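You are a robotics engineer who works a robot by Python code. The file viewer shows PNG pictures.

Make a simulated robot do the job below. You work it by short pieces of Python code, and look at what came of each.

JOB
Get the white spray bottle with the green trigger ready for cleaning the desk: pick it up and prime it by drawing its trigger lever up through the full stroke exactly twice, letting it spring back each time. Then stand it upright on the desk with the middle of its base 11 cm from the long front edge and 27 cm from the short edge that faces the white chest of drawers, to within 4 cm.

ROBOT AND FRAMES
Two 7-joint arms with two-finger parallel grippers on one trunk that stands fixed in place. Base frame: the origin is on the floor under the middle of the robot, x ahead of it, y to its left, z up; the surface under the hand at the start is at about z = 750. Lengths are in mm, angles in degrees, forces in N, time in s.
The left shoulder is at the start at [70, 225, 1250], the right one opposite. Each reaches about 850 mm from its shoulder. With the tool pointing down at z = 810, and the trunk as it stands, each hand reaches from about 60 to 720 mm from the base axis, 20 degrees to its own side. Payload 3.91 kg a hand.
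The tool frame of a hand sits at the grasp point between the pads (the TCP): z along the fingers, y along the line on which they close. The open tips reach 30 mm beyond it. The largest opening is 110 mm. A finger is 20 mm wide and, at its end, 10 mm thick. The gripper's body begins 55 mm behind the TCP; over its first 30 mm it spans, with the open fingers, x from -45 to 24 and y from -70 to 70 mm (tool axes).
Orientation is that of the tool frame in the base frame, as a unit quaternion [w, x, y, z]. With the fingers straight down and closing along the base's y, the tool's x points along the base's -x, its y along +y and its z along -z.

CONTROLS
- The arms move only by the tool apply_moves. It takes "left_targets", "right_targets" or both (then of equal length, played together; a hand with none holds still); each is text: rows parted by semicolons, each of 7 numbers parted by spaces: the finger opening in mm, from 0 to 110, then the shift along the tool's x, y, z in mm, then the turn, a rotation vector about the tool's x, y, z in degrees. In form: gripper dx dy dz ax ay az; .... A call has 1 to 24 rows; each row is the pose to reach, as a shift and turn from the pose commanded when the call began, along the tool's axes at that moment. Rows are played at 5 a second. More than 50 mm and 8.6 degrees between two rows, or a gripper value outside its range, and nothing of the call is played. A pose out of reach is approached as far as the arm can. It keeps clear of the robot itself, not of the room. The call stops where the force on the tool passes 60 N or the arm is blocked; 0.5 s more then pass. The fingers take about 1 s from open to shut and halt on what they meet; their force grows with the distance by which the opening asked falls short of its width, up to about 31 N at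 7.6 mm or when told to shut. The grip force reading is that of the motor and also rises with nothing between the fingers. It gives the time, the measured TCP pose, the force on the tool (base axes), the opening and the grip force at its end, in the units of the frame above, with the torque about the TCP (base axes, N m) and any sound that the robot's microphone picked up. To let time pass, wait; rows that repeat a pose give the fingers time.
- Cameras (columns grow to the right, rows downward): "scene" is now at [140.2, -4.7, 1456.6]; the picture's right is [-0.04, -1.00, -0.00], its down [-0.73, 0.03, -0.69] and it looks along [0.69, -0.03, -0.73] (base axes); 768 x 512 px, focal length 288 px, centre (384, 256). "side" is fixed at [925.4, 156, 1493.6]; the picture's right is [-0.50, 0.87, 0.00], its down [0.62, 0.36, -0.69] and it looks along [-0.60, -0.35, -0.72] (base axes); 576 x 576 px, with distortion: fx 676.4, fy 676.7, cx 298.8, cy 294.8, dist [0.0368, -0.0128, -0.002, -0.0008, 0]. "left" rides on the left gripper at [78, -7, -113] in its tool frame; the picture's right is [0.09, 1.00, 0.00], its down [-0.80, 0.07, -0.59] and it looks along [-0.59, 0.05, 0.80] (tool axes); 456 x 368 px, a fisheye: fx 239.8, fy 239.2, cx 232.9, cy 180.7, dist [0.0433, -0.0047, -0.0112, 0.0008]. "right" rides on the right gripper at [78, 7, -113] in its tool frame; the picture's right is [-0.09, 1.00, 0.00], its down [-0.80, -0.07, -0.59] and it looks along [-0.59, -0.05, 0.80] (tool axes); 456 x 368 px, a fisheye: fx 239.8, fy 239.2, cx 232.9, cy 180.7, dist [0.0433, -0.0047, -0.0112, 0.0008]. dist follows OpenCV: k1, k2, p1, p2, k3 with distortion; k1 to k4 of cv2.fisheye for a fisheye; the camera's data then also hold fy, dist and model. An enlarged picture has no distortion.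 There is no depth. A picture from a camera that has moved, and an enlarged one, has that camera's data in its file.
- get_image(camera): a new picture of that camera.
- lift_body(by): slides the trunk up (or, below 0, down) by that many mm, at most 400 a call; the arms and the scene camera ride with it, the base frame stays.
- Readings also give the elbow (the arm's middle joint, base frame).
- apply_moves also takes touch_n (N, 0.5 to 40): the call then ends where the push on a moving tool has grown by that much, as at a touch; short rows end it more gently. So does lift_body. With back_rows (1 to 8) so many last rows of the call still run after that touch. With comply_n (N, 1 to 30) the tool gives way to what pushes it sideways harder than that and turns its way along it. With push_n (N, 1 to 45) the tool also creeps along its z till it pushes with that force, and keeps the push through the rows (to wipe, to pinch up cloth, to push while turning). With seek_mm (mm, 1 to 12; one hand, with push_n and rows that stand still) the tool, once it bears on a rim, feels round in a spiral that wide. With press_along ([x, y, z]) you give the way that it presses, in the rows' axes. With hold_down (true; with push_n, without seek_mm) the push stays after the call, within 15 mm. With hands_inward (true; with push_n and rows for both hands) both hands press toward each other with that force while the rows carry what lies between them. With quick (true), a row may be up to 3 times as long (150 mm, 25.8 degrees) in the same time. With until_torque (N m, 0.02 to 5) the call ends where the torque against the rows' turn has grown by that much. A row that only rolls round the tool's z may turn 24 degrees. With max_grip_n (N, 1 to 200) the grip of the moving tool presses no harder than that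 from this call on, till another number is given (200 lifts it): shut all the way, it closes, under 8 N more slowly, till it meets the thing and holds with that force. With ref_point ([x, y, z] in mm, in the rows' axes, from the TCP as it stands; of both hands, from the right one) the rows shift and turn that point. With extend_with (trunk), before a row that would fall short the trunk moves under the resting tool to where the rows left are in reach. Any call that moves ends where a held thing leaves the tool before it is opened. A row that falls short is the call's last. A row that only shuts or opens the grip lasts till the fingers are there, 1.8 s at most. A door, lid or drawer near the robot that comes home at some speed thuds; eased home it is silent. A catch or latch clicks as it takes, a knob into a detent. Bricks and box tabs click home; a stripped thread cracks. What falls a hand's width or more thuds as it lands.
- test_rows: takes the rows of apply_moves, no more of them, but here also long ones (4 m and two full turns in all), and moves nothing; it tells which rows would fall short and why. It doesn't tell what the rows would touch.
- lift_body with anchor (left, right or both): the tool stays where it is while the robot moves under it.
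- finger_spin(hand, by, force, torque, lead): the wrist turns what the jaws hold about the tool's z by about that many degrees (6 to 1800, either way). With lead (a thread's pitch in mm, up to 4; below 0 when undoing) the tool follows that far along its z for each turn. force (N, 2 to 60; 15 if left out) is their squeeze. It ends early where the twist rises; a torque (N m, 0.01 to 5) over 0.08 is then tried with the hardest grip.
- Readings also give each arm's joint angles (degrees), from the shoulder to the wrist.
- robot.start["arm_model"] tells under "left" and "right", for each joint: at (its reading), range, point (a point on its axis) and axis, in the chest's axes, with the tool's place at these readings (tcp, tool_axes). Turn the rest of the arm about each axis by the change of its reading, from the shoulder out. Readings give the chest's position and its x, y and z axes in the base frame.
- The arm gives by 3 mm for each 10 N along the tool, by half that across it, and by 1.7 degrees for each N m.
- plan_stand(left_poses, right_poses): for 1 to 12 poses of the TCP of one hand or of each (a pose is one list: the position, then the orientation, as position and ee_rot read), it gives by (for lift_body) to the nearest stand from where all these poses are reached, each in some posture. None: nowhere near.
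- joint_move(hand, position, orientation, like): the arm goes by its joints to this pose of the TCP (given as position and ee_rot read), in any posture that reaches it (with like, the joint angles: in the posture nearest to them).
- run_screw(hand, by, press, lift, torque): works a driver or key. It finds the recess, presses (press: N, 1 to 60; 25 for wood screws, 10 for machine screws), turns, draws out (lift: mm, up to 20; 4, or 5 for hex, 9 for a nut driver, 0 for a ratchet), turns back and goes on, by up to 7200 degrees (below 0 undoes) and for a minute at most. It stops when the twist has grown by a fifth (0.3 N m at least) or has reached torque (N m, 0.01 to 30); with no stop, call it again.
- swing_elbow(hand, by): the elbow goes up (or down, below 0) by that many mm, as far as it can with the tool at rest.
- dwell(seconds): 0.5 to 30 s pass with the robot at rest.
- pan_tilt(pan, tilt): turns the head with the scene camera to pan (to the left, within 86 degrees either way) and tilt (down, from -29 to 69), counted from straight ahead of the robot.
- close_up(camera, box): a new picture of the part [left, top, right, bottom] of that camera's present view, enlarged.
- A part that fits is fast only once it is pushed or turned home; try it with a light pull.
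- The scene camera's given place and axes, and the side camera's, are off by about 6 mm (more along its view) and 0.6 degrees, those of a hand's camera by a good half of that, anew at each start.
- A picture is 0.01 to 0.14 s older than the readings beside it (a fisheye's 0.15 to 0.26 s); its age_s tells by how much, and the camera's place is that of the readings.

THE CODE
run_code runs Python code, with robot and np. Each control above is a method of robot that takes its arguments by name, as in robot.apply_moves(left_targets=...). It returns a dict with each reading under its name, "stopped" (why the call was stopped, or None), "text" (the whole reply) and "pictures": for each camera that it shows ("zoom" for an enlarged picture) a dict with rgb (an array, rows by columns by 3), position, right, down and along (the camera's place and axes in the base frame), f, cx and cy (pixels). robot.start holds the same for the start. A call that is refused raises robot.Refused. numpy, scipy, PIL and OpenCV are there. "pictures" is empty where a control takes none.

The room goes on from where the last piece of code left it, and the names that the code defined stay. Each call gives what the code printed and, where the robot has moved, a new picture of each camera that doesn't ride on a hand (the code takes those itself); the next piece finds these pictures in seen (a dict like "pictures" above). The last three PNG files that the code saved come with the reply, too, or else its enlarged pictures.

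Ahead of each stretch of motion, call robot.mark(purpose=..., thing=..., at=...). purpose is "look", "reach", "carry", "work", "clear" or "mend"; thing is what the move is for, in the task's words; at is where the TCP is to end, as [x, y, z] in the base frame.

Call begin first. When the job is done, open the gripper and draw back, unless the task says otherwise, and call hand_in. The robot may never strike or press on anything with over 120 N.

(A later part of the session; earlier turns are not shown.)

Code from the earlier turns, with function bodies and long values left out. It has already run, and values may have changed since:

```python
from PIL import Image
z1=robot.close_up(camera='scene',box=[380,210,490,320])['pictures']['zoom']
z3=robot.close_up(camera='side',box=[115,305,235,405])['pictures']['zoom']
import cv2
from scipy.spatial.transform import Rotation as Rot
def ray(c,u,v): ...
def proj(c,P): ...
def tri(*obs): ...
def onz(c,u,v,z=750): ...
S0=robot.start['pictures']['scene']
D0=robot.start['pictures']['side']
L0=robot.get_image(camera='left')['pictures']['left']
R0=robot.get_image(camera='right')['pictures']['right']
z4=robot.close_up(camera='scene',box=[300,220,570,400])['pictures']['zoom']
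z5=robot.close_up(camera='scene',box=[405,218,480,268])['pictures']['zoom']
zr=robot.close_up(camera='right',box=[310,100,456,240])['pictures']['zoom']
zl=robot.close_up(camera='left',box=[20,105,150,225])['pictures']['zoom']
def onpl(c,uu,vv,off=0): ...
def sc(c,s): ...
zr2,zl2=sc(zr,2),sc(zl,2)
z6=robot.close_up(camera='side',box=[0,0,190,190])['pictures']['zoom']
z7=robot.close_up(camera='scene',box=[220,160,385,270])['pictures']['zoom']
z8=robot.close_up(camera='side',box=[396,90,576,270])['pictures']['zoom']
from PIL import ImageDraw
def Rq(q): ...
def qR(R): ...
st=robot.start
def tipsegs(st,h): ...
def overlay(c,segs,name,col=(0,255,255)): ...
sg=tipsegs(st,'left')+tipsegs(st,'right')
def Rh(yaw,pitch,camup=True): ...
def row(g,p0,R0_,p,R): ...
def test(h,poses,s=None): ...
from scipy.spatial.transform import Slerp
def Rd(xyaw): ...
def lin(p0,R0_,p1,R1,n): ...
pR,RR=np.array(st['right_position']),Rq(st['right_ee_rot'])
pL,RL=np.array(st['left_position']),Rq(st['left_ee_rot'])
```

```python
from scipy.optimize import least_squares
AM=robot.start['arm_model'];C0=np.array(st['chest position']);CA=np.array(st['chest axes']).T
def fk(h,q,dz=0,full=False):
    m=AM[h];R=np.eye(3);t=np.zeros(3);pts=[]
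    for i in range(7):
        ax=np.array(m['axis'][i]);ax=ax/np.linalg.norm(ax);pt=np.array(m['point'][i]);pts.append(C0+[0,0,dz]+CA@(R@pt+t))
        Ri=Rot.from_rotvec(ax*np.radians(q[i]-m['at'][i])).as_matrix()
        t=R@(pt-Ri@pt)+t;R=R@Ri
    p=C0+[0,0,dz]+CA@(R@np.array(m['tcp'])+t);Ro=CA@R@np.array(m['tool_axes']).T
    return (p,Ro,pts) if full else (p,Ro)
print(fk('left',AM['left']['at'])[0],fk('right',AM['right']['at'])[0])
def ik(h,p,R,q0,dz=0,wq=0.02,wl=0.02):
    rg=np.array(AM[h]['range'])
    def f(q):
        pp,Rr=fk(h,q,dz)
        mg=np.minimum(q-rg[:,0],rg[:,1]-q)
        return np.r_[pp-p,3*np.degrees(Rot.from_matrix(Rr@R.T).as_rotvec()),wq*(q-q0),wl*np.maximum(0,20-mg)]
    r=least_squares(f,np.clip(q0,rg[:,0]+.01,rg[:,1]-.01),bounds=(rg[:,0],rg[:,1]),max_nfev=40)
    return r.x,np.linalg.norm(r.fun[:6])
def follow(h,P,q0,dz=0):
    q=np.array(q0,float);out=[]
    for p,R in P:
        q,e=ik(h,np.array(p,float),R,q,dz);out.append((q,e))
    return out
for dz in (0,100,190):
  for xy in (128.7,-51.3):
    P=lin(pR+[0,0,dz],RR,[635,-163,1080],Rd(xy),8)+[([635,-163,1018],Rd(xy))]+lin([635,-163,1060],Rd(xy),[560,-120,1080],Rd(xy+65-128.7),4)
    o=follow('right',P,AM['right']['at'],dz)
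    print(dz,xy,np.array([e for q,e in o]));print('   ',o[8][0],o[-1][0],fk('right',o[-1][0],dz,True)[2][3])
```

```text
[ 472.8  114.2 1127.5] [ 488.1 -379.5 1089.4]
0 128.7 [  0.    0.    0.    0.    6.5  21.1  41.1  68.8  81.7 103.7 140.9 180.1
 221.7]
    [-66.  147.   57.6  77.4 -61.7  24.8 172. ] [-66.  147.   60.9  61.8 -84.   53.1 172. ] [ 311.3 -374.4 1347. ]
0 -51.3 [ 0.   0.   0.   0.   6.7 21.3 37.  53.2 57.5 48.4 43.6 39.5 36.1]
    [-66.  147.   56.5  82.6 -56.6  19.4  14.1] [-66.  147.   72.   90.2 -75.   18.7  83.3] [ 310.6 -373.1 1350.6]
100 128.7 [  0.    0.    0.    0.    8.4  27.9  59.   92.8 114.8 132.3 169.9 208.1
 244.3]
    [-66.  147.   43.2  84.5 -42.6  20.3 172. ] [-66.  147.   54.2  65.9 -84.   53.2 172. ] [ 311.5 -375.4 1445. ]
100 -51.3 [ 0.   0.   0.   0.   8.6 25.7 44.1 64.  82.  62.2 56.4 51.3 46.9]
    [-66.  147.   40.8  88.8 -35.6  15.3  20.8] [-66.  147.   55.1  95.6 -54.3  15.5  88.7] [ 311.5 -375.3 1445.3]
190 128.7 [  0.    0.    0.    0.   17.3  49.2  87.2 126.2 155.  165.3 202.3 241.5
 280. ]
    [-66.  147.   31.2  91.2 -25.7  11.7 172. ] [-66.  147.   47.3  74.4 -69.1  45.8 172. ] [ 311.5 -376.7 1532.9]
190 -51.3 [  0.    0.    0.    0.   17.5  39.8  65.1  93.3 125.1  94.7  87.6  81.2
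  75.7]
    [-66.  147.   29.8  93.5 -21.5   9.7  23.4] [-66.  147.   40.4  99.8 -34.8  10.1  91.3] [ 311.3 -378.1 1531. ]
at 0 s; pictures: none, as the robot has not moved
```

```python
def adj(c,x):
    d=dict(c);B=np.stack([c['right'],c['down'],c['along']],1)
    B2=B@Rot.from_rotvec(np.radians(x[3:])).as_matrix()
    d['position']=np.array(c['position'])+B@x[:3];d['right'],d['down'],d['along']=B2.T
    return d
def tp(s,h,v): return np.array(s[h+'_position'])+Rq(s[h+'_ee_rot'])@np.array(v,float)
# cam ids: 0 scene 1 side 2 left 3 right
feats={'sf':[(0,z5,290,196),(1,z3,417,152),(3,zr2,638,634),(2,zl2,346,645)],
'sr':[(0,z5,484,77),(1,z3,77,202),(2,zl2,241,727)],
'nz':[(0,z5,228,274),(1,z3,514,183),(2,zl2,408,589)],
'tt':[(0,z5,255,426),(1,z3,455,392),(3,zr2,460,482),(2,zl2,502,499)],
'corner':[(0,z4,53,409),(1,D0,490,479),(2,L0,251,52.5)],
'love':[(0,z4,650,282),(1,D0,79.5,349),(2,L0,24.5,103),(3,R0,215,99)],
'tag':[(0,z1,619,329),(2,zl2,374,397),(1,D0,51,449),(3,R0,(1430-912)/2,158)],
'sponge':[(0,z1,142,356),(3,zr2,408,377),(2,L0,166,149)]}
known=[(1,z6,tp(st,'right',(-10,65,30)),(349,534)),(1,z6,tp(st,'right',(-10,-55,30)),(103,438)),(1,z8,tp(st,'left',(-10,-55,30)),(193,553)),
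(0,z7,tp(st,'left',(10,55,30)),(242,495)),(0,z7,tp(st,'left',(10,-55,30)),(555,485))]
names=list(feats);P0=np.array([tri(*[o[1:] for o in feats[k]])[0] for k in names])
def res(x):
    cx=x[:24].reshape(4,6);P=x[24:].reshape(-1,3);r=[]
    for i in range(4):
        s=1 if i<2 else .55
        r+=list(cx[i]/(np.array([3.5,3.5,6,.35,.35,.35])*s))
    for k,p in zip(names,P):
        for i,c,uu,vv in feats[k]:
            o,d=ray(adj(c,cx[i]),uu,vv);r+=list(np.cross(d,p-o)/(0.7 if k in('sf','sr','nz') else 1.8))
    for i,c,p,uv in known:
        o,d=ray(adj(c,cx[i]),*uv);r+=list(np.cross(d,p-o)/1.0)
    return np.array(r)
r=least_squares(res,np.r_[np.zeros(24),P0.ravel()]);CX=r.x[:24].reshape(4,6);print(r.cost);print(np.round(CX,2).tolist())
FP=dict(zip(names,r.x[24:].reshape(-1,3)));print(FP)
u=FP['nz']-FP['sr'];u[2]=0;u/=np.linalg.norm(u);w=np.array([u[1],-u[0],0]);print(np.degrees(np.arctan2(u[1],u[0])))
O=FP['sf']-40.5*u;O[2]=0;print('axis',O)
zlA=adj(zl2,CX[2])
def onu(c,uu,vv,off):
    o,d=ray(c,uu,vv);t=(off-(o-O)@u)/(d@u);p=o+t*d;return np.array([(p-O)@w,p[2]])
print('shoulder',onu(zlA,672,352,52),'sides',onu(zlA,620,282,0),onu(zlA,715,405,0),'base',onu(zlA,765,258,50),'trig',onu(zlA,484,486,44),onu(zlA,520,512,44))
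ny0=128.7
for pit in (15,22):
  for ny in (110,100,90):
    R=Rh(ny0-180,pit,False);pe=O+[0,0,840]-12*R[:,2];pp=pe-110*R[:,2];R2=Rh(ny-180,pit,False);p2=np.array([560,-120,900.])-12*R2[:,2]
    print('L',pit,ny,test('left',lin(pL,RL,pp,R,14)+lin(pp,R,pe,R,3)+lin(pe,R,p2,R2,5)+[(p2-[0,0,60],R2),(p2-[0,0,60]-110*R2[:,2],R2)]))
for ny in (110,100,90):
  for pit in (5,15):
    R=Rh(ny-90,pit,False);pe=np.array([560,-110,1015.])-15*R[:,2];pp=pe-80*R[:,2]
    print('R',ny,pit,test('right',lin(pR,RR,pp,R,16)+lin(pp,R,pe,R,4)))
```

```text
12.975685548901772
[[2.11, -0.97, 4.96, 0.13, -0.14, 0.07], [0.78, -1.6, 2.76, 0.28, -0.11, -0.14], [0.74, -2.73, 0.68, 0.07, -0.12, 0.3], [0.13, 0.08, -0.02, -0.02, 0.04, -0.2]]
{'sf': array([ 607.6, -132.2, 1021.1]), 'sr': array([ 648.4, -182.9, 1017.2]), 'nz': array([ 596.3, -118.5, 1009.3]), 'tt': array([ 607.6, -132.2,  948. ]), 'corner': array([448.1, 147.1, 747.5]), 'love': array([ 549.2, -419. ,  753.6]), 'tag': array([ 688.2, -338.4,  754.5]), 'sponge': array([664.8, -21.1, 773.8])}
128.95957571598413
axis [ 633.1 -163.7    0. ]
shoulder [  1.2 851. ] sides [-31.6 772.8] [ 32.  793.4] base [ -1.1 750. ] trig [ -6.7 953.4] [  5.6 953.2]
L 15 110 every row is in reach
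L 15 100 every row is in reach
L 15 90 every row is in reach
L 22 110 every row is in reach
L 22 100 every row is in reach
L 22 90 every row is in reach
R 110 5 right hand would fall short: row 15, 16, 17, 18, 19, 20 (row 15: joint 1, 2 at its end (1 is at the shoulder); short by 8.0 mm and 3.0 degrees; another posture of the arm reaches the last pose; with extend_with the robot looks for a place from which the rows are in reach)
R 110 15 every row is in reach
R 100 5 right hand would fall short: row 14, 15, 16, 17, 18, 19, 20 (row 14: joint 1, 2 at its end (1 is at the shoulder); short by 5.0 mm and 2.0 degrees; another posture of the arm reaches the last pose; with extend_with the robot looks for a place from which the rows are in reach)
R 100 15 right hand would fall short: row 16, 17, 18, 19, 20 (row 16: joint 1, 2 at its end (1 is at the shoulder); short by 9.0 mm and 3.0 degrees; another posture of the arm reaches the last pose; with extend_with the robot looks for a place from which the rows are in reach)
R 90 5 right hand would fall short: row 15, 16, 17, 18, 19, 20 (row 15: joint 1, 2 at its end (1 is at the shoulder); short by 14.0 mm and 4.0 degrees; another posture of the arm reaches the last pose; with extend_with the robot looks for a place from which the rows are in reach)
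R 90 15 right hand would fall short: row 14, 15, 16, 17, 18, 19, 20 (row 14: joint 1, 7 at its end (1 is at the shoulder); short by 16.0 mm and 4.0 degrees; another posture of the arm reaches the last pose; with extend_with the robot looks for a place from which the rows are in reach)
at 0 s; pictures: scene, side
```

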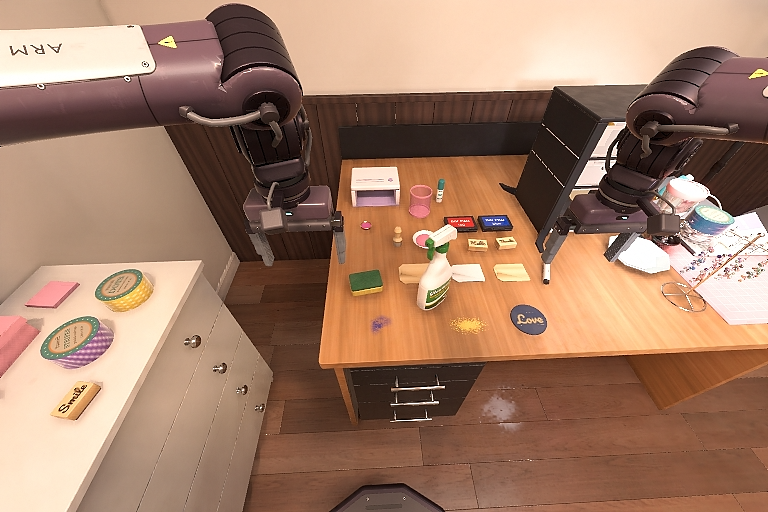

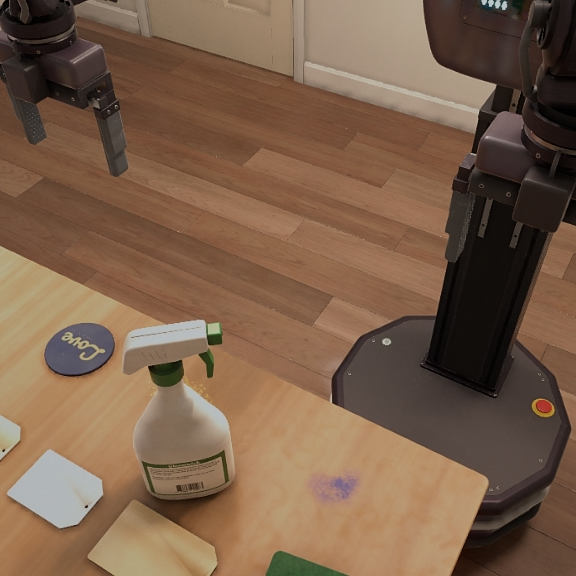

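```python
for B in ([560,-122],[570,-150],[590,-160],[600,-190]):
  for ny in (120,112,105):
    s=''
    for pit in (10,15):
      for ex in (0,25):
        R=Rh(ny-90,pit,False);uu=np.array([np.cos(np.radians(ny)),np.sin(np.radians(ny)),0]);pe=np.array([*B,1010.])+(15+ex)*uu-15*R[:,2];pp=pe-70*R[:,2]
        t=test('right',lin(pR,RR,pp,R,14)+lin(pp,R,pe,R,4));s+=' | %d,%d %s'%(pit,ex,'ok' if t.startswith('every') else 'NO')
    print(B,ny,s)
```

```text
[560, -122] 120  | 10,0 NO | 10,25 NO | 15,0 ok | 15,25 ok
[560, -122] 112  | 10,0 NO | 10,25 NO | 15,0 ok | 15,25 NO
[560, -122] 105  | 10,0 NO | 10,25 NO | 15,0 NO | 15,25 NO
[570, -150] 120  | 10,0 ok | 10,25 ok | 15,0 ok | 15,25 ok
[570, -150] 112  | 10,0 NO | 10,25 NO | 15,0 ok | 15,25 ok
[570, -150] 105  | 10,0 NO | 10,25 NO | 15,0 ok | 15,25 NO
[590, -160] 120  | 10,0 ok | 10,25 NO | 15,0 ok | 15,25 ok
[590, -160] 112  | 10,0 NO | 10,25 NO | 15,0 ok | 15,25 ok
[590, -160] 105  | 10,0 NO | 10,25 NO | 15,0 ok | 15,25 NO
[600, -190] 120  | 10,0 ok | 10,25 ok | 15,0 ok | 15,25 ok
[600, -190] 112  | 10,0 ok | 10,25 NO | 15,0 ok | 15,25 ok
[600, -190] 105  | 10,0 NO | 10,25 NO | 15,0 ok | 15,25 ok
at 0 s; pictures: scene, side
```

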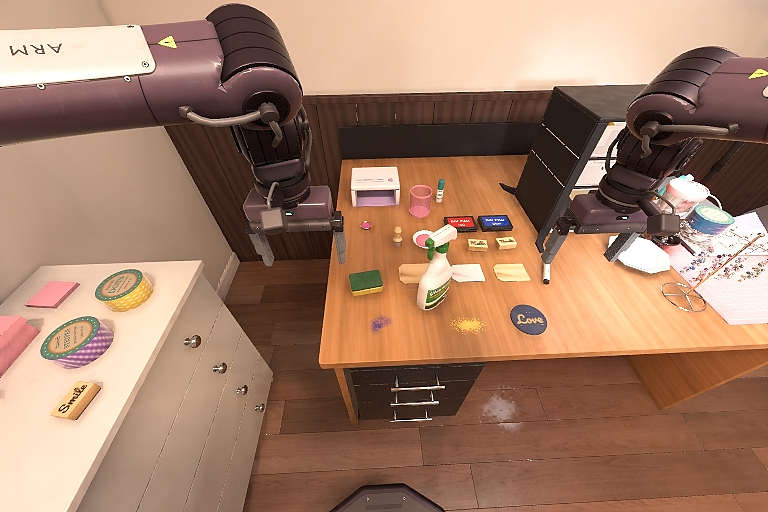

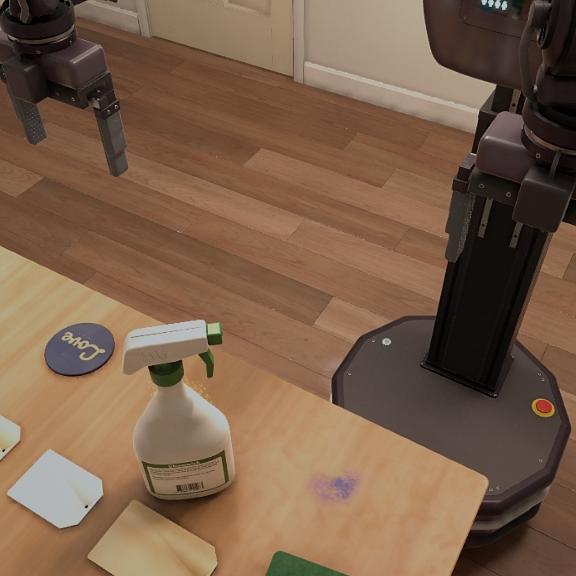

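```python
cmd={'left':[pL.copy(),RL.copy(),110.],'right':[pR.copy(),RR.copy(),110.]}
def ease(n):
    t=np.linspace(0,1,n+1)[1:];return 0.65*(3*t**2-2*t**3)+0.35*t
def path(h,p1,R1,n,g=None,via=None,start=None):
    p0,R0_,g0=start or cmd[h];g=g0 if g is None else g;p1=np.array(p1,float)
    s=Slerp([0,1],Rot.from_matrix([R0_,R1]));v=(p0+p1)/2 if via is None else np.array(via,float)
    return [((1-t)**2*p0+2*t*(1-t)*v+t*t*p1,s(min(t,1)).as_matrix(),g0+(g-g0)*t) for t in ease(n)]
def rows(h,P): return ';'.join(row(g,cmd[h][0],cmd[h][1],p,R) for p,R,g in P)
def show(r):
    print('t',r['time_s'],'stopped',r['stopped'])
    for h in ('left','right'):
        print(h,*[(k,np.array(r[h+'_'+k]).tolist()) for k in ('position','contact_force','ft_torque','width','finger_force','joint angles','elbow')])
    print([l for l in r['text'].split('\n') if not l.startswith(('left_','right_','time_s','chest a','head','trunk'))])
def go(left=None,right=None,check=True,**kw):
    global st
    a_={h+'_targets':rows(h,P) for h,P in (('left',left),('right',right)) if P}
    if check:
        t=robot.test_rows(**a_)['text']
        if not t.startswith('every'): print(t);return None
    r=robot.apply_moves(**a_,**kw);st=r
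    for h,P in (('left',left),('right',right)):
        if P: cmd[h]=list(P[-1]) if not r['stopped'] else [np.array(r[h+'_position'],float),Rq(r[h+'_ee_rot']),P[-1][2]]
    show(r);return r
RG=Rh(128.9-180,22,False);PG=O+[0,0,830]-14*RG[:,2];PP=PG-100*RG[:,2]
robot.mark(purpose='reach',thing='white spray bottle',at=PG.tolist())
r=go(left=path('left',PP,RG,16,g=95))
L1=robot.get_image(camera='left')['pictures']['left']
def ring(c,a_,b_,z,uu=None,ww=None):
    uu=u if uu is None else uu;ww=w if ww is None else ww
    t=np.linspace(0,2*np.pi,33);P=[c+[0,0,z]+a_*np.sign(np.cos(x))*abs(np.cos(x))**.75*uu+b_*np.sign(np.sin(x))*abs(np.sin(x))**.75*ww for x in t];return list(zip(P[:-1],P[1:]))
def big(c,s=2):
    d=sc(c,s);d['rgb']=np.array(Image.fromarray(c['rgb']).resize((c['rgb'].shape[1]*s,c['rgb'].shape[0]*s),Image.LANCZOS));return d
overlay(adj(big(L1),CX[2]),ring(O,53,31.5,755)+ring(O,53,31.5,851)+tipsegs(st,'left'),'l.png')
```

```text
t 3.7 stopped None
left ('position', [565.9, -81.5, 873.0]) ('contact_force', [-0.6, 0.9, 0.0]) ('ft_torque', [-0.03, 0.01, 0.01]) ('width', 96.2) ('finger_force', 0.0) ('joint angles', [74.0, 21.6, -124.4, 83.8, 21.6, -14.9, 83.9]) ('elbow', [338.5, 320.2, 1161.2])
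right ('position', [494.5, -379.6, 1088.2]) ('contact_force', [0.1, 0.0, -0.2]) ('ft_torque', [-0.01, -0.02, 0.0]) ('width', 110.0) ('finger_force', 0.0) ('joint angles', [-35.9, 131.8, 29.4, 94.7, -72.2, 31.4, 123.0]) ('elbow', [203.7, -438.5, 1407.3])
["left joints allow a turn about the tool's z of: [270.0, -170.0]", 'chest position: [6.4, -2.3, 1248.5]']
at 4 s; pictures: scene, side, l.png
```

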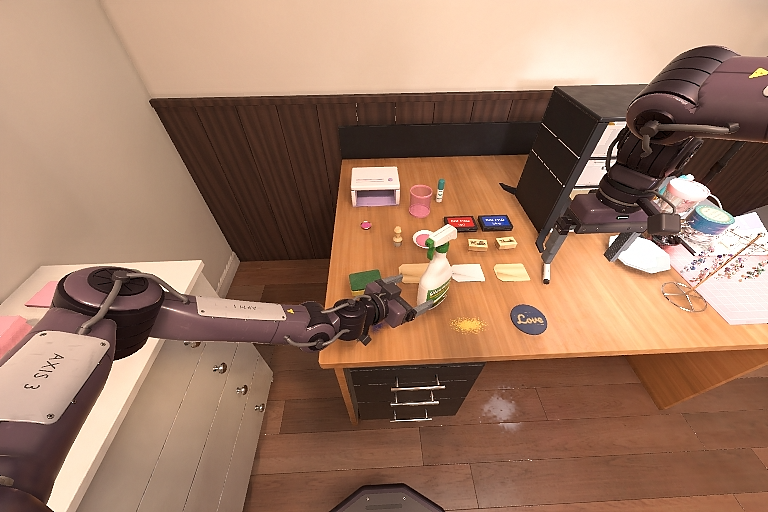

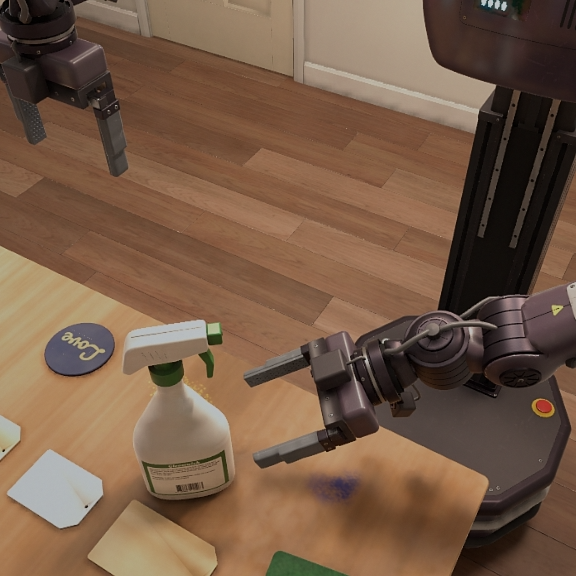

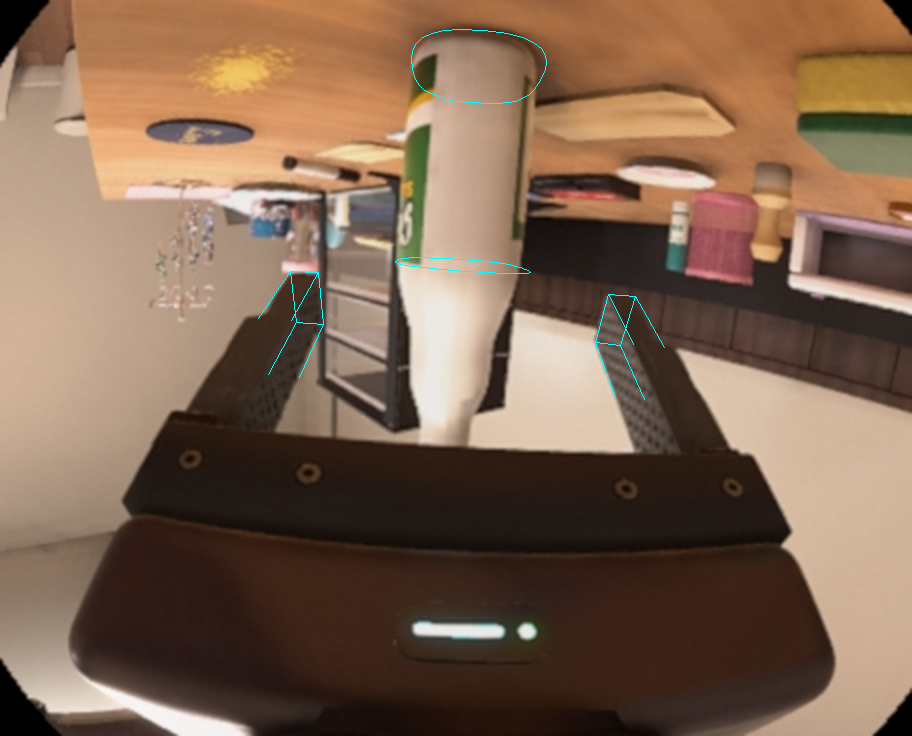

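```python
PG=PG-1.3*RG[:,1];O=O-1.3*RG[:,1]
robot.mark(purpose='reach',thing='white spray bottle',at=PG.tolist())
P=path('left',PG,RG,7,g=82)
P+=[(PG,RG,g) for g in (70,60,52,40,0)]
r=go(left=P)
L2=robot.get_image(camera='left')['pictures']['left'];Image.fromarray(big(L2)['rgb']).save('l.png')
zs=robot.close_up(camera='side',box=[90,290,350,530])['pictures']['zoom'];Image.fromarray(zs['rgb']).save('zs.png')
zt=robot.close_up(camera='side',box=[115,305,235,405])['pictures']['zoom'];Image.fromarray(zt['rgb']).save('zt.png')
```

```text
t 8.4 stopped None
left ('position', [624.6, -153.4, 834.4]) ('contact_force', [0.1, -1.7, -2.5]) ('ft_torque', [-0.01, -0.03, 0.03]) ('width', 55.8) ('finger_force', 30.2) ('joint angles', [65.6, 3.0, -119.9, 53.9, 16.9, -6.1, 89.1]) ('elbow', [338.4, 225.3, 1116.1])
right ('position', [494.8, -381.1, 1087.1]) ('contact_force', [0.4, 0.8, 0.3]) ('ft_torque', [0.01, -0.01, 0.01]) ('width', 110.0) ('finger_force', 0.1) ('joint angles', [-36.0, 131.8, 29.4, 94.9, -72.1, 31.2, 123.2]) ('elbow', [206.6, -442.0, 1408.3])
["left joints allow a turn about the tool's z of: [280.0, -170.0]", 'chest position: [6.4, -1.8, 1249.9]']
at 8 s; pictures: scene, side, l.png, zs.png, zt.png
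```

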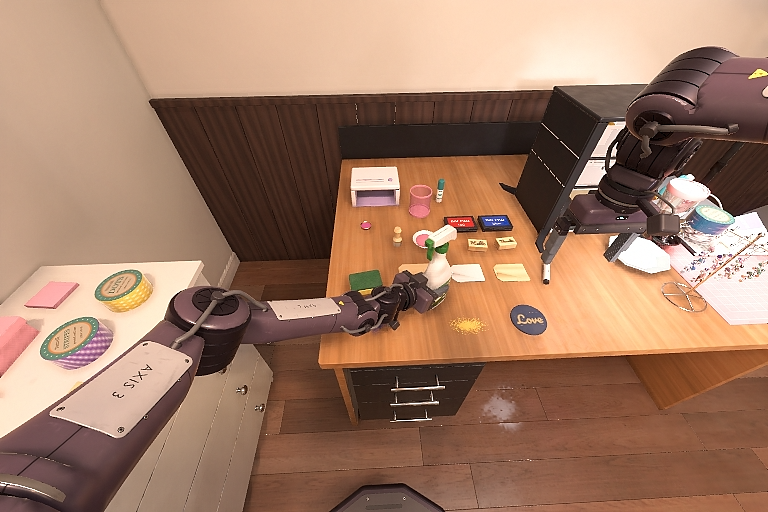

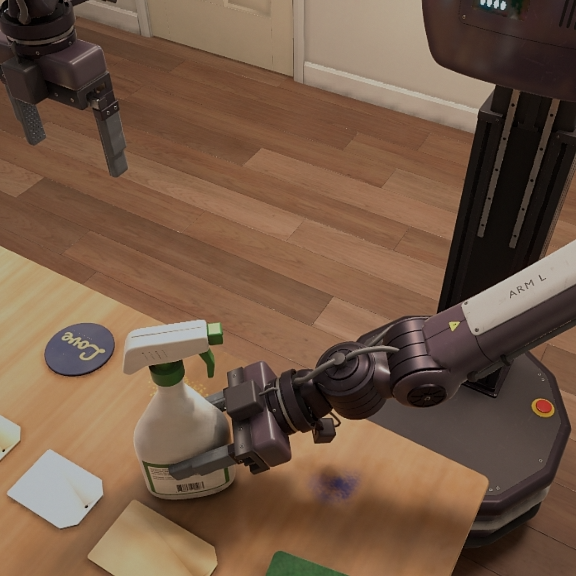

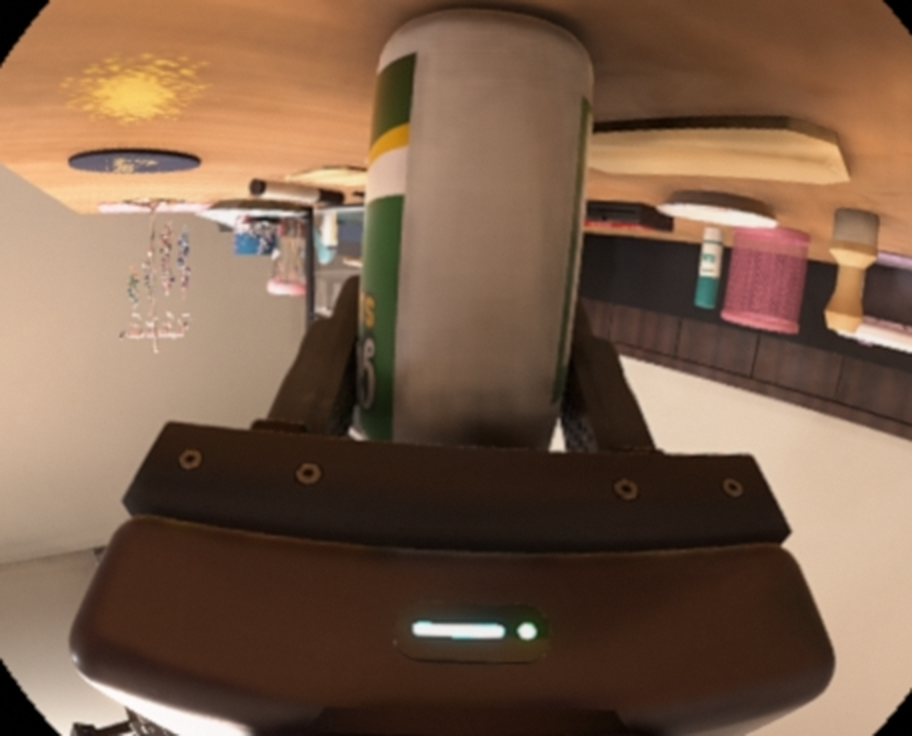

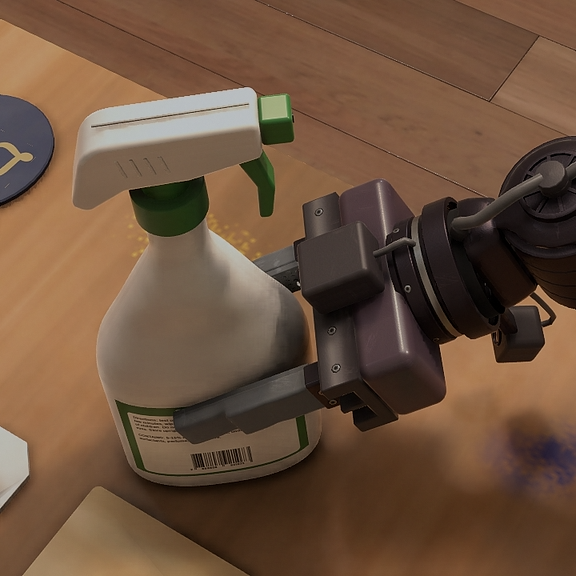

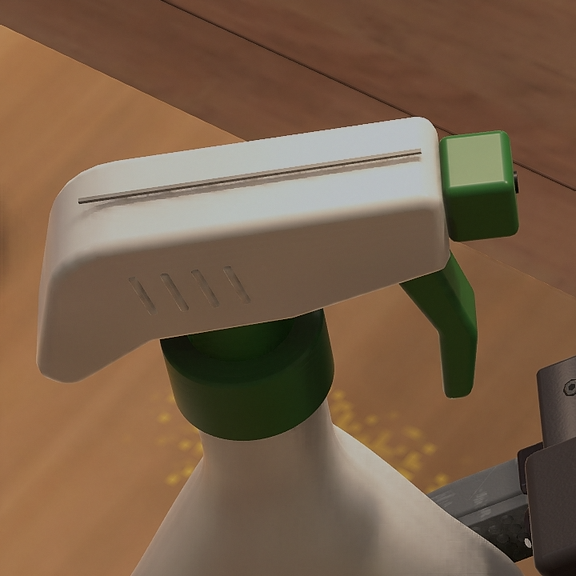

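```python
ztA=adj(zt,CX[1]);O=FP['sf']-40.5*u+0.6*u;O[2]=0
for nm,uv,off in [('tip front',(471,395),6),('tip back',(447,395),6),('knee front',(476,321),6),('knee back',(440,331),6),('top back',(402,283),6),('tail bottom',(66,382),12),
  ('collar L top',(161,344),0),('collar R top',(325,311),0),('collar L bot',(176,399),0),('collar R bot',(335,371),0),('collar near bot',(262,439),17),('collar near top',(254,384),17)]:
    print(nm,onpl(ztA,*uv,off))
Rb0=np.stack([u,-w,[0,0,1]],1)   # bottle frame: x nozzle, z up ; origin on axis at desk height
Ob0=O+[0,0,750]
pG,RGm=np.array(st['left_position']),Rq(st['left_ee_rot'])
Tb_R=RGm.T@Rb0;Tb_p=RGm.T@(Ob0-pG)
def bott(s=None):
    s=s or st;R=Rq(s['left_ee_rot']);return np.array(s['left_position'])+R@Tb_p,R@Tb_R
NY=110;RH=Rh(NY-180,22,False);B=np.array([590,-168,810.]);PH=B-RH@Tb_p
uu=np.array([np.cos(np.radians(NY)),np.sin(np.radians(NY)),0])
RP=Rh(NY-90,16,False);pin=B+[0,0,205]+15*uu-14*RP[:,2];pre=pin-70*RP[:,2]
PL=path('left',PH,RH,10,via=PG+[0,0,65]);PL+=[PL[-1]]*6
PR=path('right',pre,RP,16,g=88)
print(robot.test_rows(left_targets=rows('left',PL+[PL[-1]]*3),right_targets=rows('right',PR+[(pin-35*RP[:,2],RP,88),(pin,RP,88),(pin+15*uu,RP,88)]))['text'])
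robot.mark(purpose='carry',thing='white spray bottle',at=PH.tolist())
r=go(left=PL[:10])
robot.mark(purpose='reach',thing='green trigger lever',at=pin.tolist())
if r and not r['stopped'] and r['left_width']>50: r=go(right=PR)
def model(Ob,Rb):
    S=[]
    def circ(rad,z):
        P=[Ob+Rb@[rad*np.cos(t),rad*np.sin(t),z] for t in np.linspace(0,2*np.pi,25)];return list(zip(P[:-1],P[1:]))
    S+=circ(17,204)+circ(17,221)
    K={k:Ob+Rb@(Rb0.T@(FP[k]+0.6*u-Ob0)) for k in('sf','sr','nz','tt')}
    S+=[(K['sf'],K['sr']),(K['nz'],K['nz']+5*Rb[:,0]),(K['tt']-6*Rb[:,1],K['tt']+6*Rb[:,1])]
    return S
def zoomat(cam,P,half):
    c=robot.get_image(camera=cam)['pictures'][cam];q=proj(c,P)[0];H,W=c['rgb'].shape[:2];hx=half*(1.5 if cam=='scene' else 1)
    return robot.close_up(camera=cam,box=[int(max(0,q[0]-hx)),int(max(0,q[1]-half)),int(min(W,q[0]+hx)),int(min(H,q[1]+half))])['pictures']['zoom']
Ob,Rb=bott();ctr=Ob+Rb@[10,0,225]
a1=adj(zoomat('side',ctr,75),CX[1]);a2=adj(zoomat('scene',ctr,40),CX[0]);a3=adj(big(robot.get_image(camera='right')['pictures']['right']),CX[3])
for c,nm in((a1,'a1'),(a2,'a2'),(a3,'a3')):overlay(c,model(Ob,Rb)+tipsegs(st,'right'),nm+'.png')
```

```text
tip front [ 43.6 951.7]
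tip back [ 38.8 952.6]
knee front [ 46.8 975.5]
knee back [ 39.4 973.7]
top back [ 33.4 990.1]
tail bottom [-33.9 979.1]
collar L top [-16.5 972.7]
collar R top [ 16.9 977. ]
collar L bot [-16.3 954.4]
collar R bot [ 16.6 957.3]
collar near bot [  1.6 959.8]
collar near top [  2.5 977.7]
every row is in reach
t 10.7 stopped None
left ('position', [585.7, -154.9, 893.9]) ('contact_force', [0.3, 0.4, -9.1]) ('ft_torque', [0.07, 0.0, 0.02]) ('width', 55.8) ('finger_force', 30.2) ('joint angles', [76.6, 10.4, -122.6, 67.6, 15.0, 8.0, 86.7]) ('elbow', [358.5, 264.0, 1170.5])
right ('position', [494.5, -380.9, 1087.3]) ('contact_force', [0.1, 0.0, 0.0]) ('ft_torque', [-0.02, 0.01, -0.03]) ('width', 110.0) ('finger_force', 0.0) ('joint angles', [-35.8, 131.7, 29.4, 94.9, -72.3, 31.3, 123.2]) ('elbow', [204.6, -442.4, 1408.9])
["left joints allow a turn about the tool's z of: [280.0, -170.0]", 'chest position: [7.7, -1.3, 1248.6]']
t 15.2 stopped None
left ('position', [585.5, -155.4, 894.3]) ('contact_force', [0.4, -0.4, -7.8]) ('ft_torque', [0.11, 0.03, -0.02]) ('width', 55.8) ('finger_force', 30.6) ('joint angles', [76.4, 10.2, -122.5, 67.2, 15.2, 8.4, 86.7]) ('elbow', [357.7, 262.5, 1166.3])
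right ('position', [507.2, -181.0, 1037.2]) ('contact_force', [0.9, -0.2, 0.5]) ('ft_torque', [-0.03, -0.02, 0.01]) ('width', 87.8) ('finger_force', 0.0) ('joint angles', [-61.6, 117.3, 17.0, 132.0, 39.3, -35.7, 77.9]) ('elbow', [204.9, -491.2, 1303.0])
["right joints allow a turn about the tool's z of: [90.0, -260.0]", 'chest position: [6.1, -1.3, 1249.5]']
at 15 s; pictures: scene, side, a1.png, a2.png, a3.png
```

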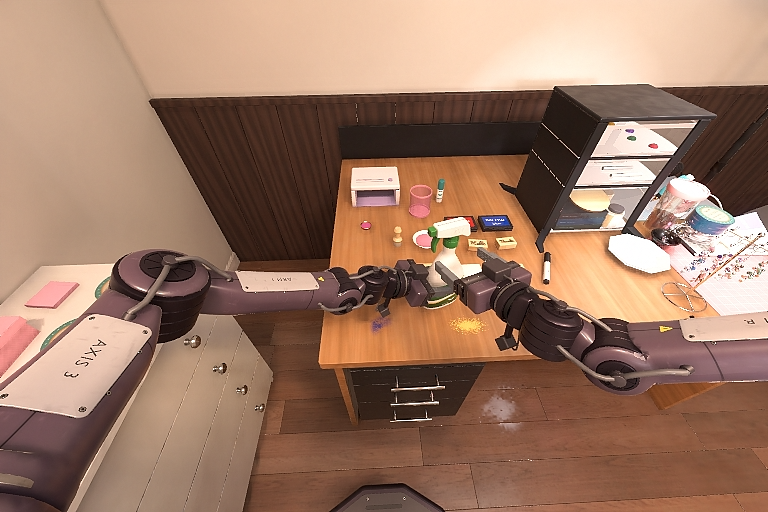

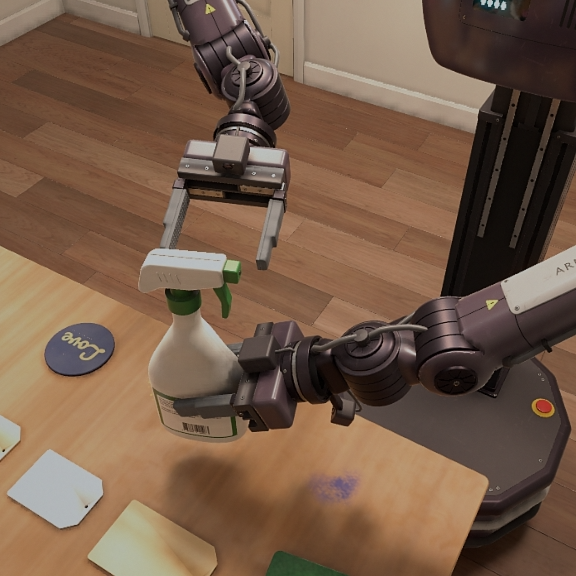

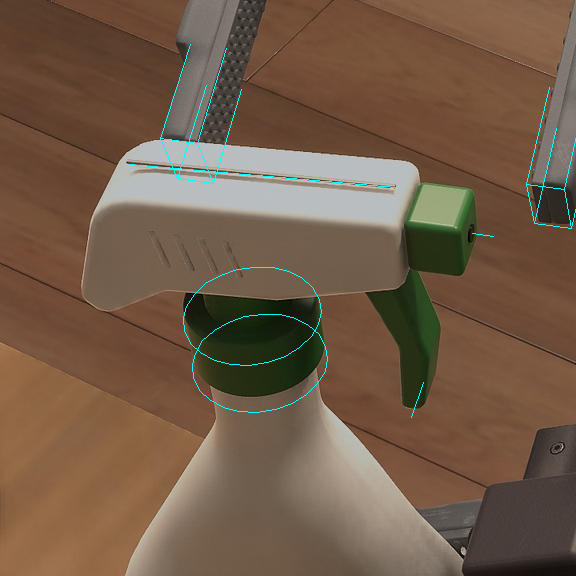

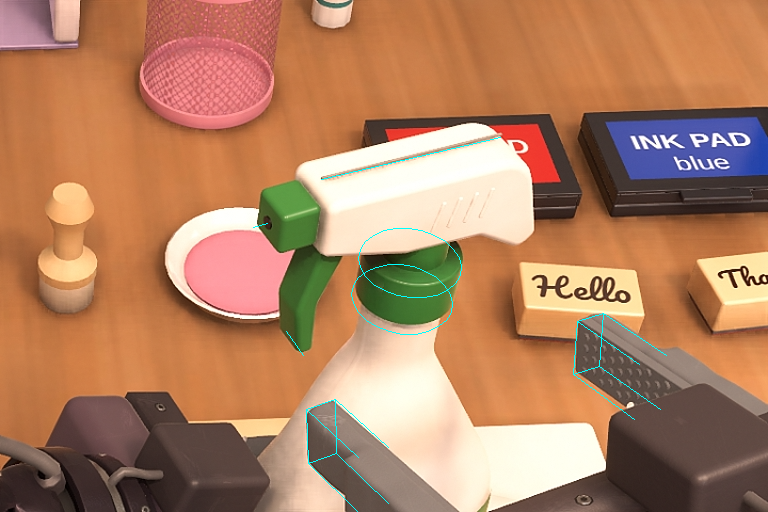

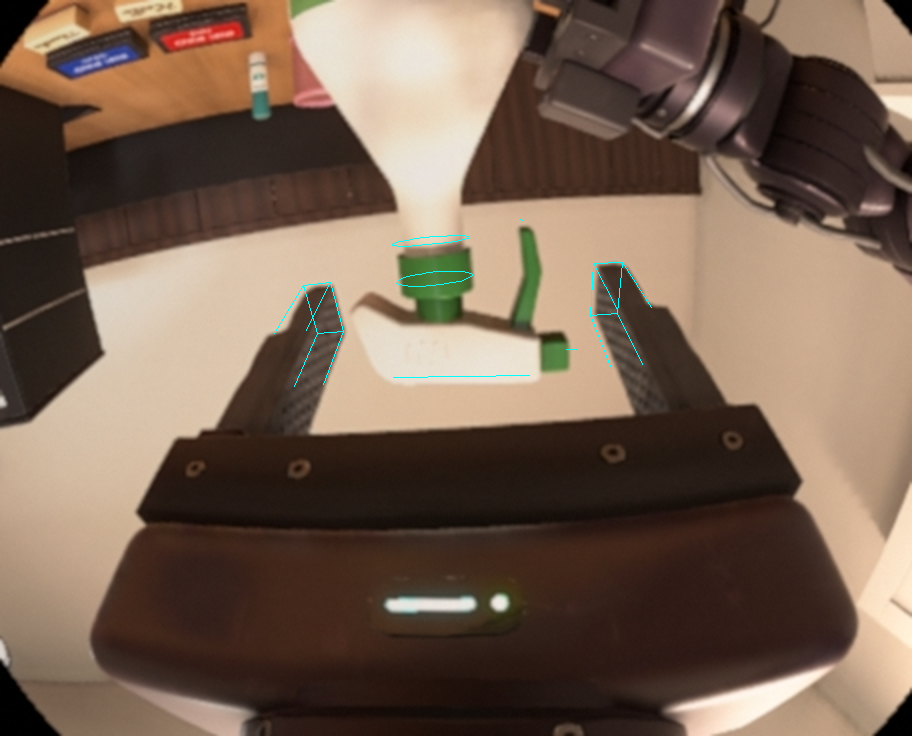

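```python
zq=adj(big(robot.close_up(camera='right',box=[165,85,295,215])['pictures']['zoom']),CX[3])
def ortho(c,Ob,Rb,off=0,s=6,box=(-50,70,160,280)):
    us=np.arange(box[0],box[1],1/s);zs_=np.arange(box[3],box[2],-1/s);U,Z=np.meshgrid(us,zs_)
    P=Ob+np.stack([U.ravel(),np.full(U.size,off),Z.ravel()],1)@Rb.T
    Q=P-c['position'];x=(Q@c['right'])/(Q@c['along'])*c['f']+c['cx'];y=(Q@c['down'])/(Q@c['along'])*c['f']+c['cy']
    im=cv2.remap(c['rgb'],x.reshape(U.shape).astype('f'),y.reshape(U.shape).astype('f'),cv2.INTER_CUBIC)
    im=Image.fromarray(im);d=ImageDraw.Draw(im,'RGBA')
    for a_ in range(box[0],box[1],10):d.line([((a_-box[0])*s,0),((a_-box[0])*s,im.size[1])],fill=(0,0,255,60));d.text(((a_-box[0])*s+2,2),str(a_),fill=(255,0,0))
    for a_ in range(box[2],box[3],10):d.line([(0,(box[3]-a_)*s),(im.size[0],(box[3]-a_)*s)],fill=(0,0,255,60));d.text((2,(box[3]-a_)*s-11),str(a_),fill=(255,0,0))
    return np.array(im)
Image.fromarray(np.hstack([ortho(zq,Ob,Rb),ortho(a1,Ob,Rb,-6)])).save('o.png')
print(Ob,np.round(Rb,3).tolist())
```

```text
[ 590.2 -167.9  810. ] [[-0.341, -0.94, -0.003], [0.94, -0.341, 0.006], [-0.007, -0.001, 1.0]]
at 15 s; pictures: o.png
```

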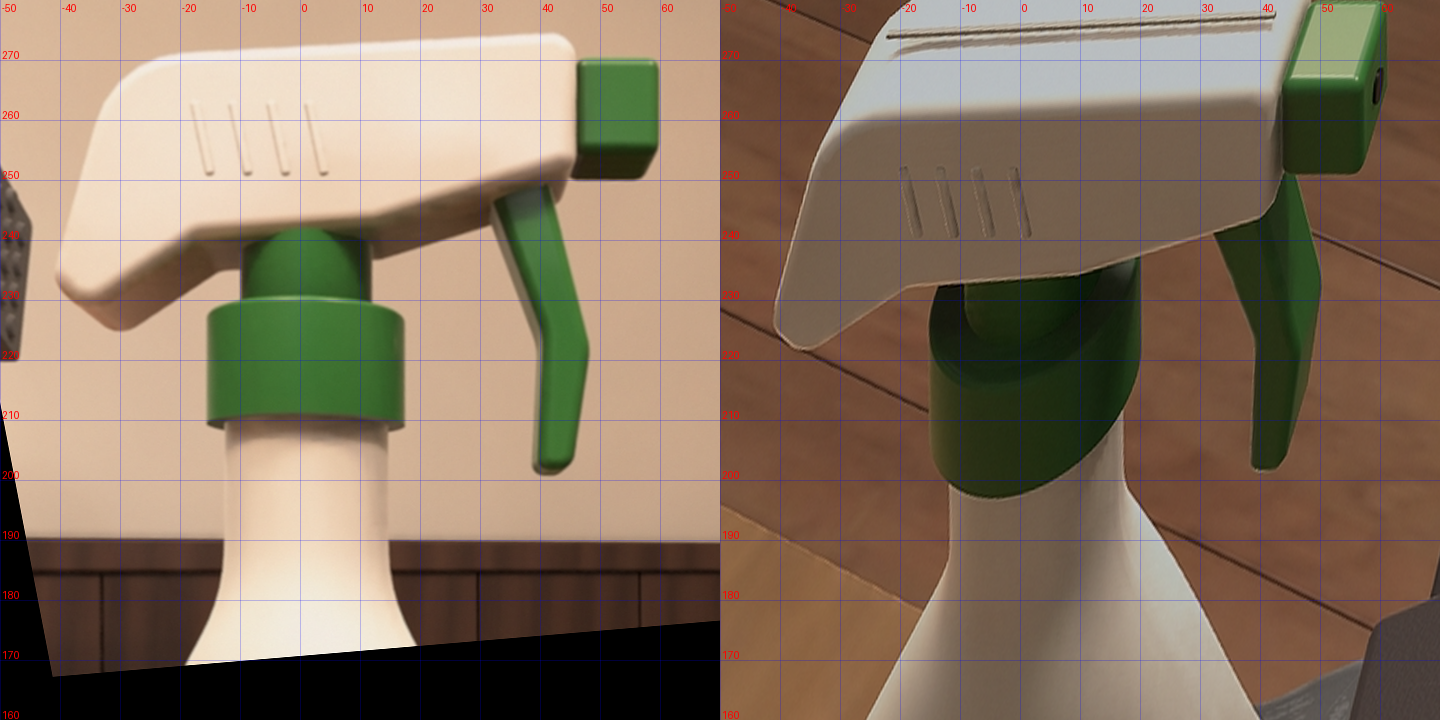

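```python
UU=RP[:,1]*np.sign(RP[:,1]@Rb[:,0])
pin=Ob+Rb@[15.3,0,204]-14*RP[:,2]
print(cmd['right'][0],st['right_position'],pin)
robot.mark(purpose='reach',thing='green trigger lever',at=pin.tolist())
r=go(right=path('right',pin,RP,7,g=70))
def look(name='o.png'):
    global zq,a1,a2
    Ob,Rb=bott();ctr=Ob+Rb@[10,0,225]
    c=robot.get_image(camera='right')['pictures']['right'];q=proj(c,ctr)[0]
    zq=adj(big(robot.close_up(camera='right',box=[int(q[0]-90),int(q[1]-100),int(q[0]+90),int(q[1]+80)])['pictures']['zoom']),CX[3])
    a1=adj(zoomat('side',ctr,75),CX[1]);a2=adj(zoomat('scene',ctr,30),CX[0])
    o=ortho(zq,Ob,Rb)
    Image.fromarray(np.hstack([o,ortho(a1,Ob,Rb,-6)])).save(name);Image.fromarray(a2['rgb']).save('a2.png')
    return o
o_rest=look()
```

```text
[ 509.  -181.5 1038.2] [507.2, -181.0, 1037.2] [ 571.7 -156.8 1017.7]
t 16.9 stopped None
left ('position', [586.0, -155.0, 894.2]) ('contact_force', [0.1, 0.0, -8.2]) ('ft_torque', [0.11, 0.04, 0.04]) ('width', 55.8) ('finger_force', 30.6) ('joint angles', [76.5, 10.3, -122.5, 67.3, 15.1, 8.3, 86.7]) ('elbow', [357.7, 262.5, 1166.3])
right ('position', [569.8, -155.3, 1019.2]) ('contact_force', [0.1, 0.8, -0.3]) ('ft_torque', [0.0, 0.01, -0.01]) ('width', 71.6) ('finger_force', 0.0) ('joint angles', [-66.5, 134.5, 22.0, 118.7, 37.2, -39.8, 94.7]) ('elbow', [274.4, -433.9, 1319.1])
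["right joints allow a turn about the tool's z of: [70.0, -270.0]", 'chest position: [7.5, -1.3, 1250.7]']
at 17 s; pictures: scene, side, o.png, a2.png
```

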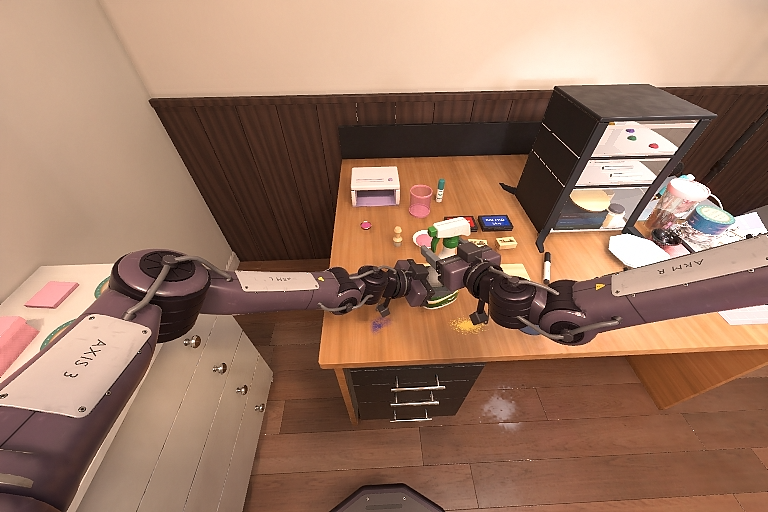

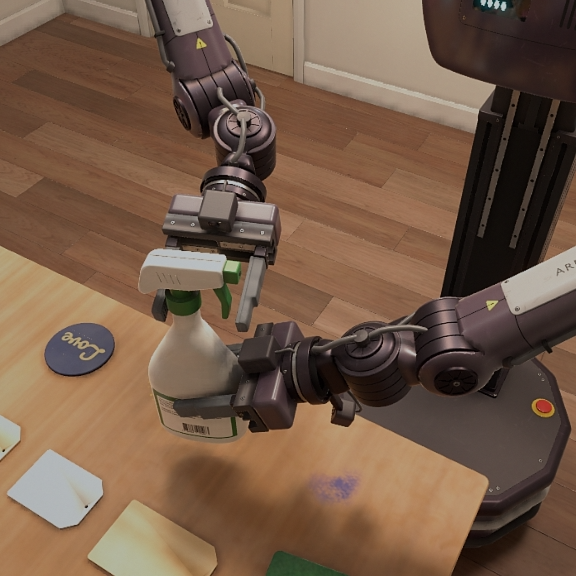

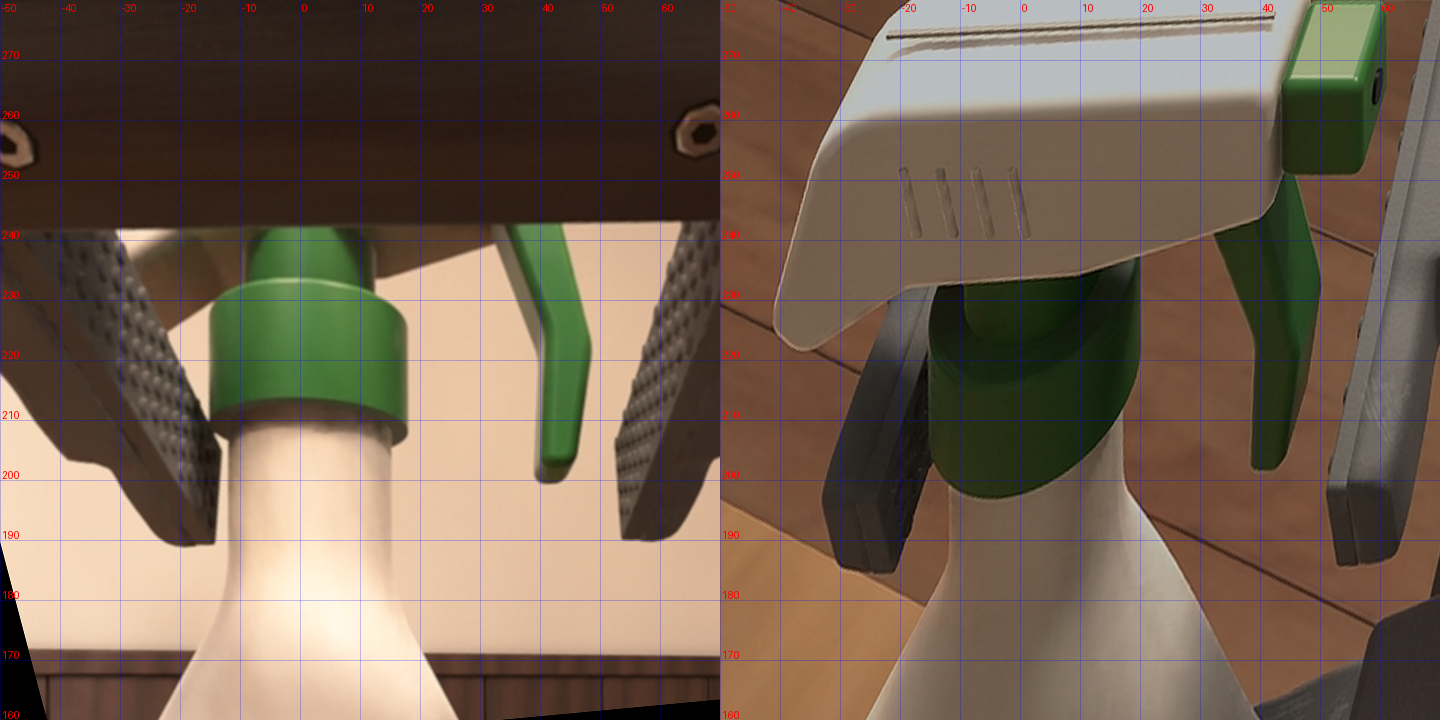

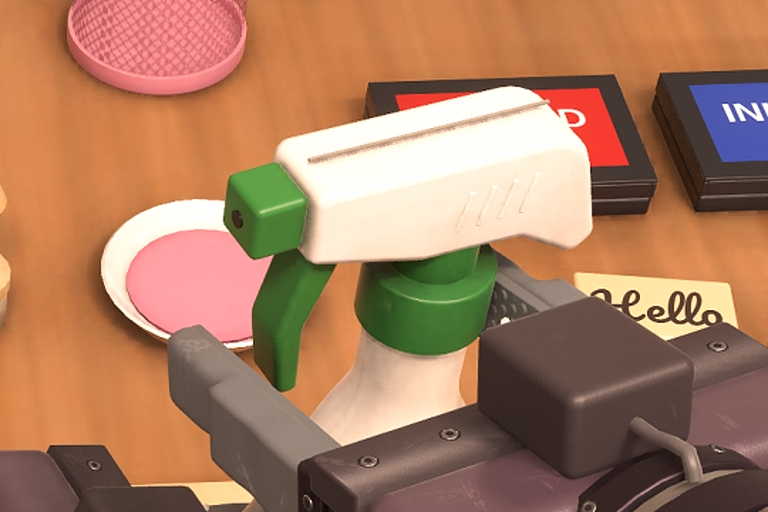

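```python
pin0=pin-1.0*Rb[:,2]
def pp_(wd): return pin0+UU*((-14.6+wd/2)-15.3-1.2)
P=[(pp_(wd),RP,g) for g,wd in ((66,66),(62,62.5),(58,60),(54,56.5),(50,53),(46,49.5),(46,49.5),(46,49.5))]
robot.mark(purpose='work',thing='green trigger lever, first stroke',at=P[-1][0].tolist())
r=go(right=P)
o1=look()
```

```text
t 18.6 stopped None
left ('position', [585.6, -155.3, 894.1]) ('contact_force', [-0.4, -0.3, -9.0]) ('ft_torque', [0.34, 0.08, -0.02]) ('width', 55.8) ('finger_force', 30.6) ('joint angles', [76.7, 10.2, -122.6, 67.5, 14.7, 8.1, 86.8]) ('elbow', [355.1, 264.2, 1170.7])
right ('position', [571.3, -162.3, 1015.6]) ('contact_force', [0.8, 0.3, -0.3]) ('ft_torque', [-0.22, -0.1, -0.01]) ('width', 51.0) ('finger_force', 20.4) ('joint angles', [-65.9, 135.1, 20.2, 118.1, 38.4, -39.5, 95.0]) ('elbow', [276.0, -432.6, 1321.3])
["right joints allow a turn about the tool's z of: [70.0, -270.0]", 'chest position: [7.4, -1.3, 1250.6]', 'heard: click']
at 19 s; pictures: scene, side, o.png, a2.png
```

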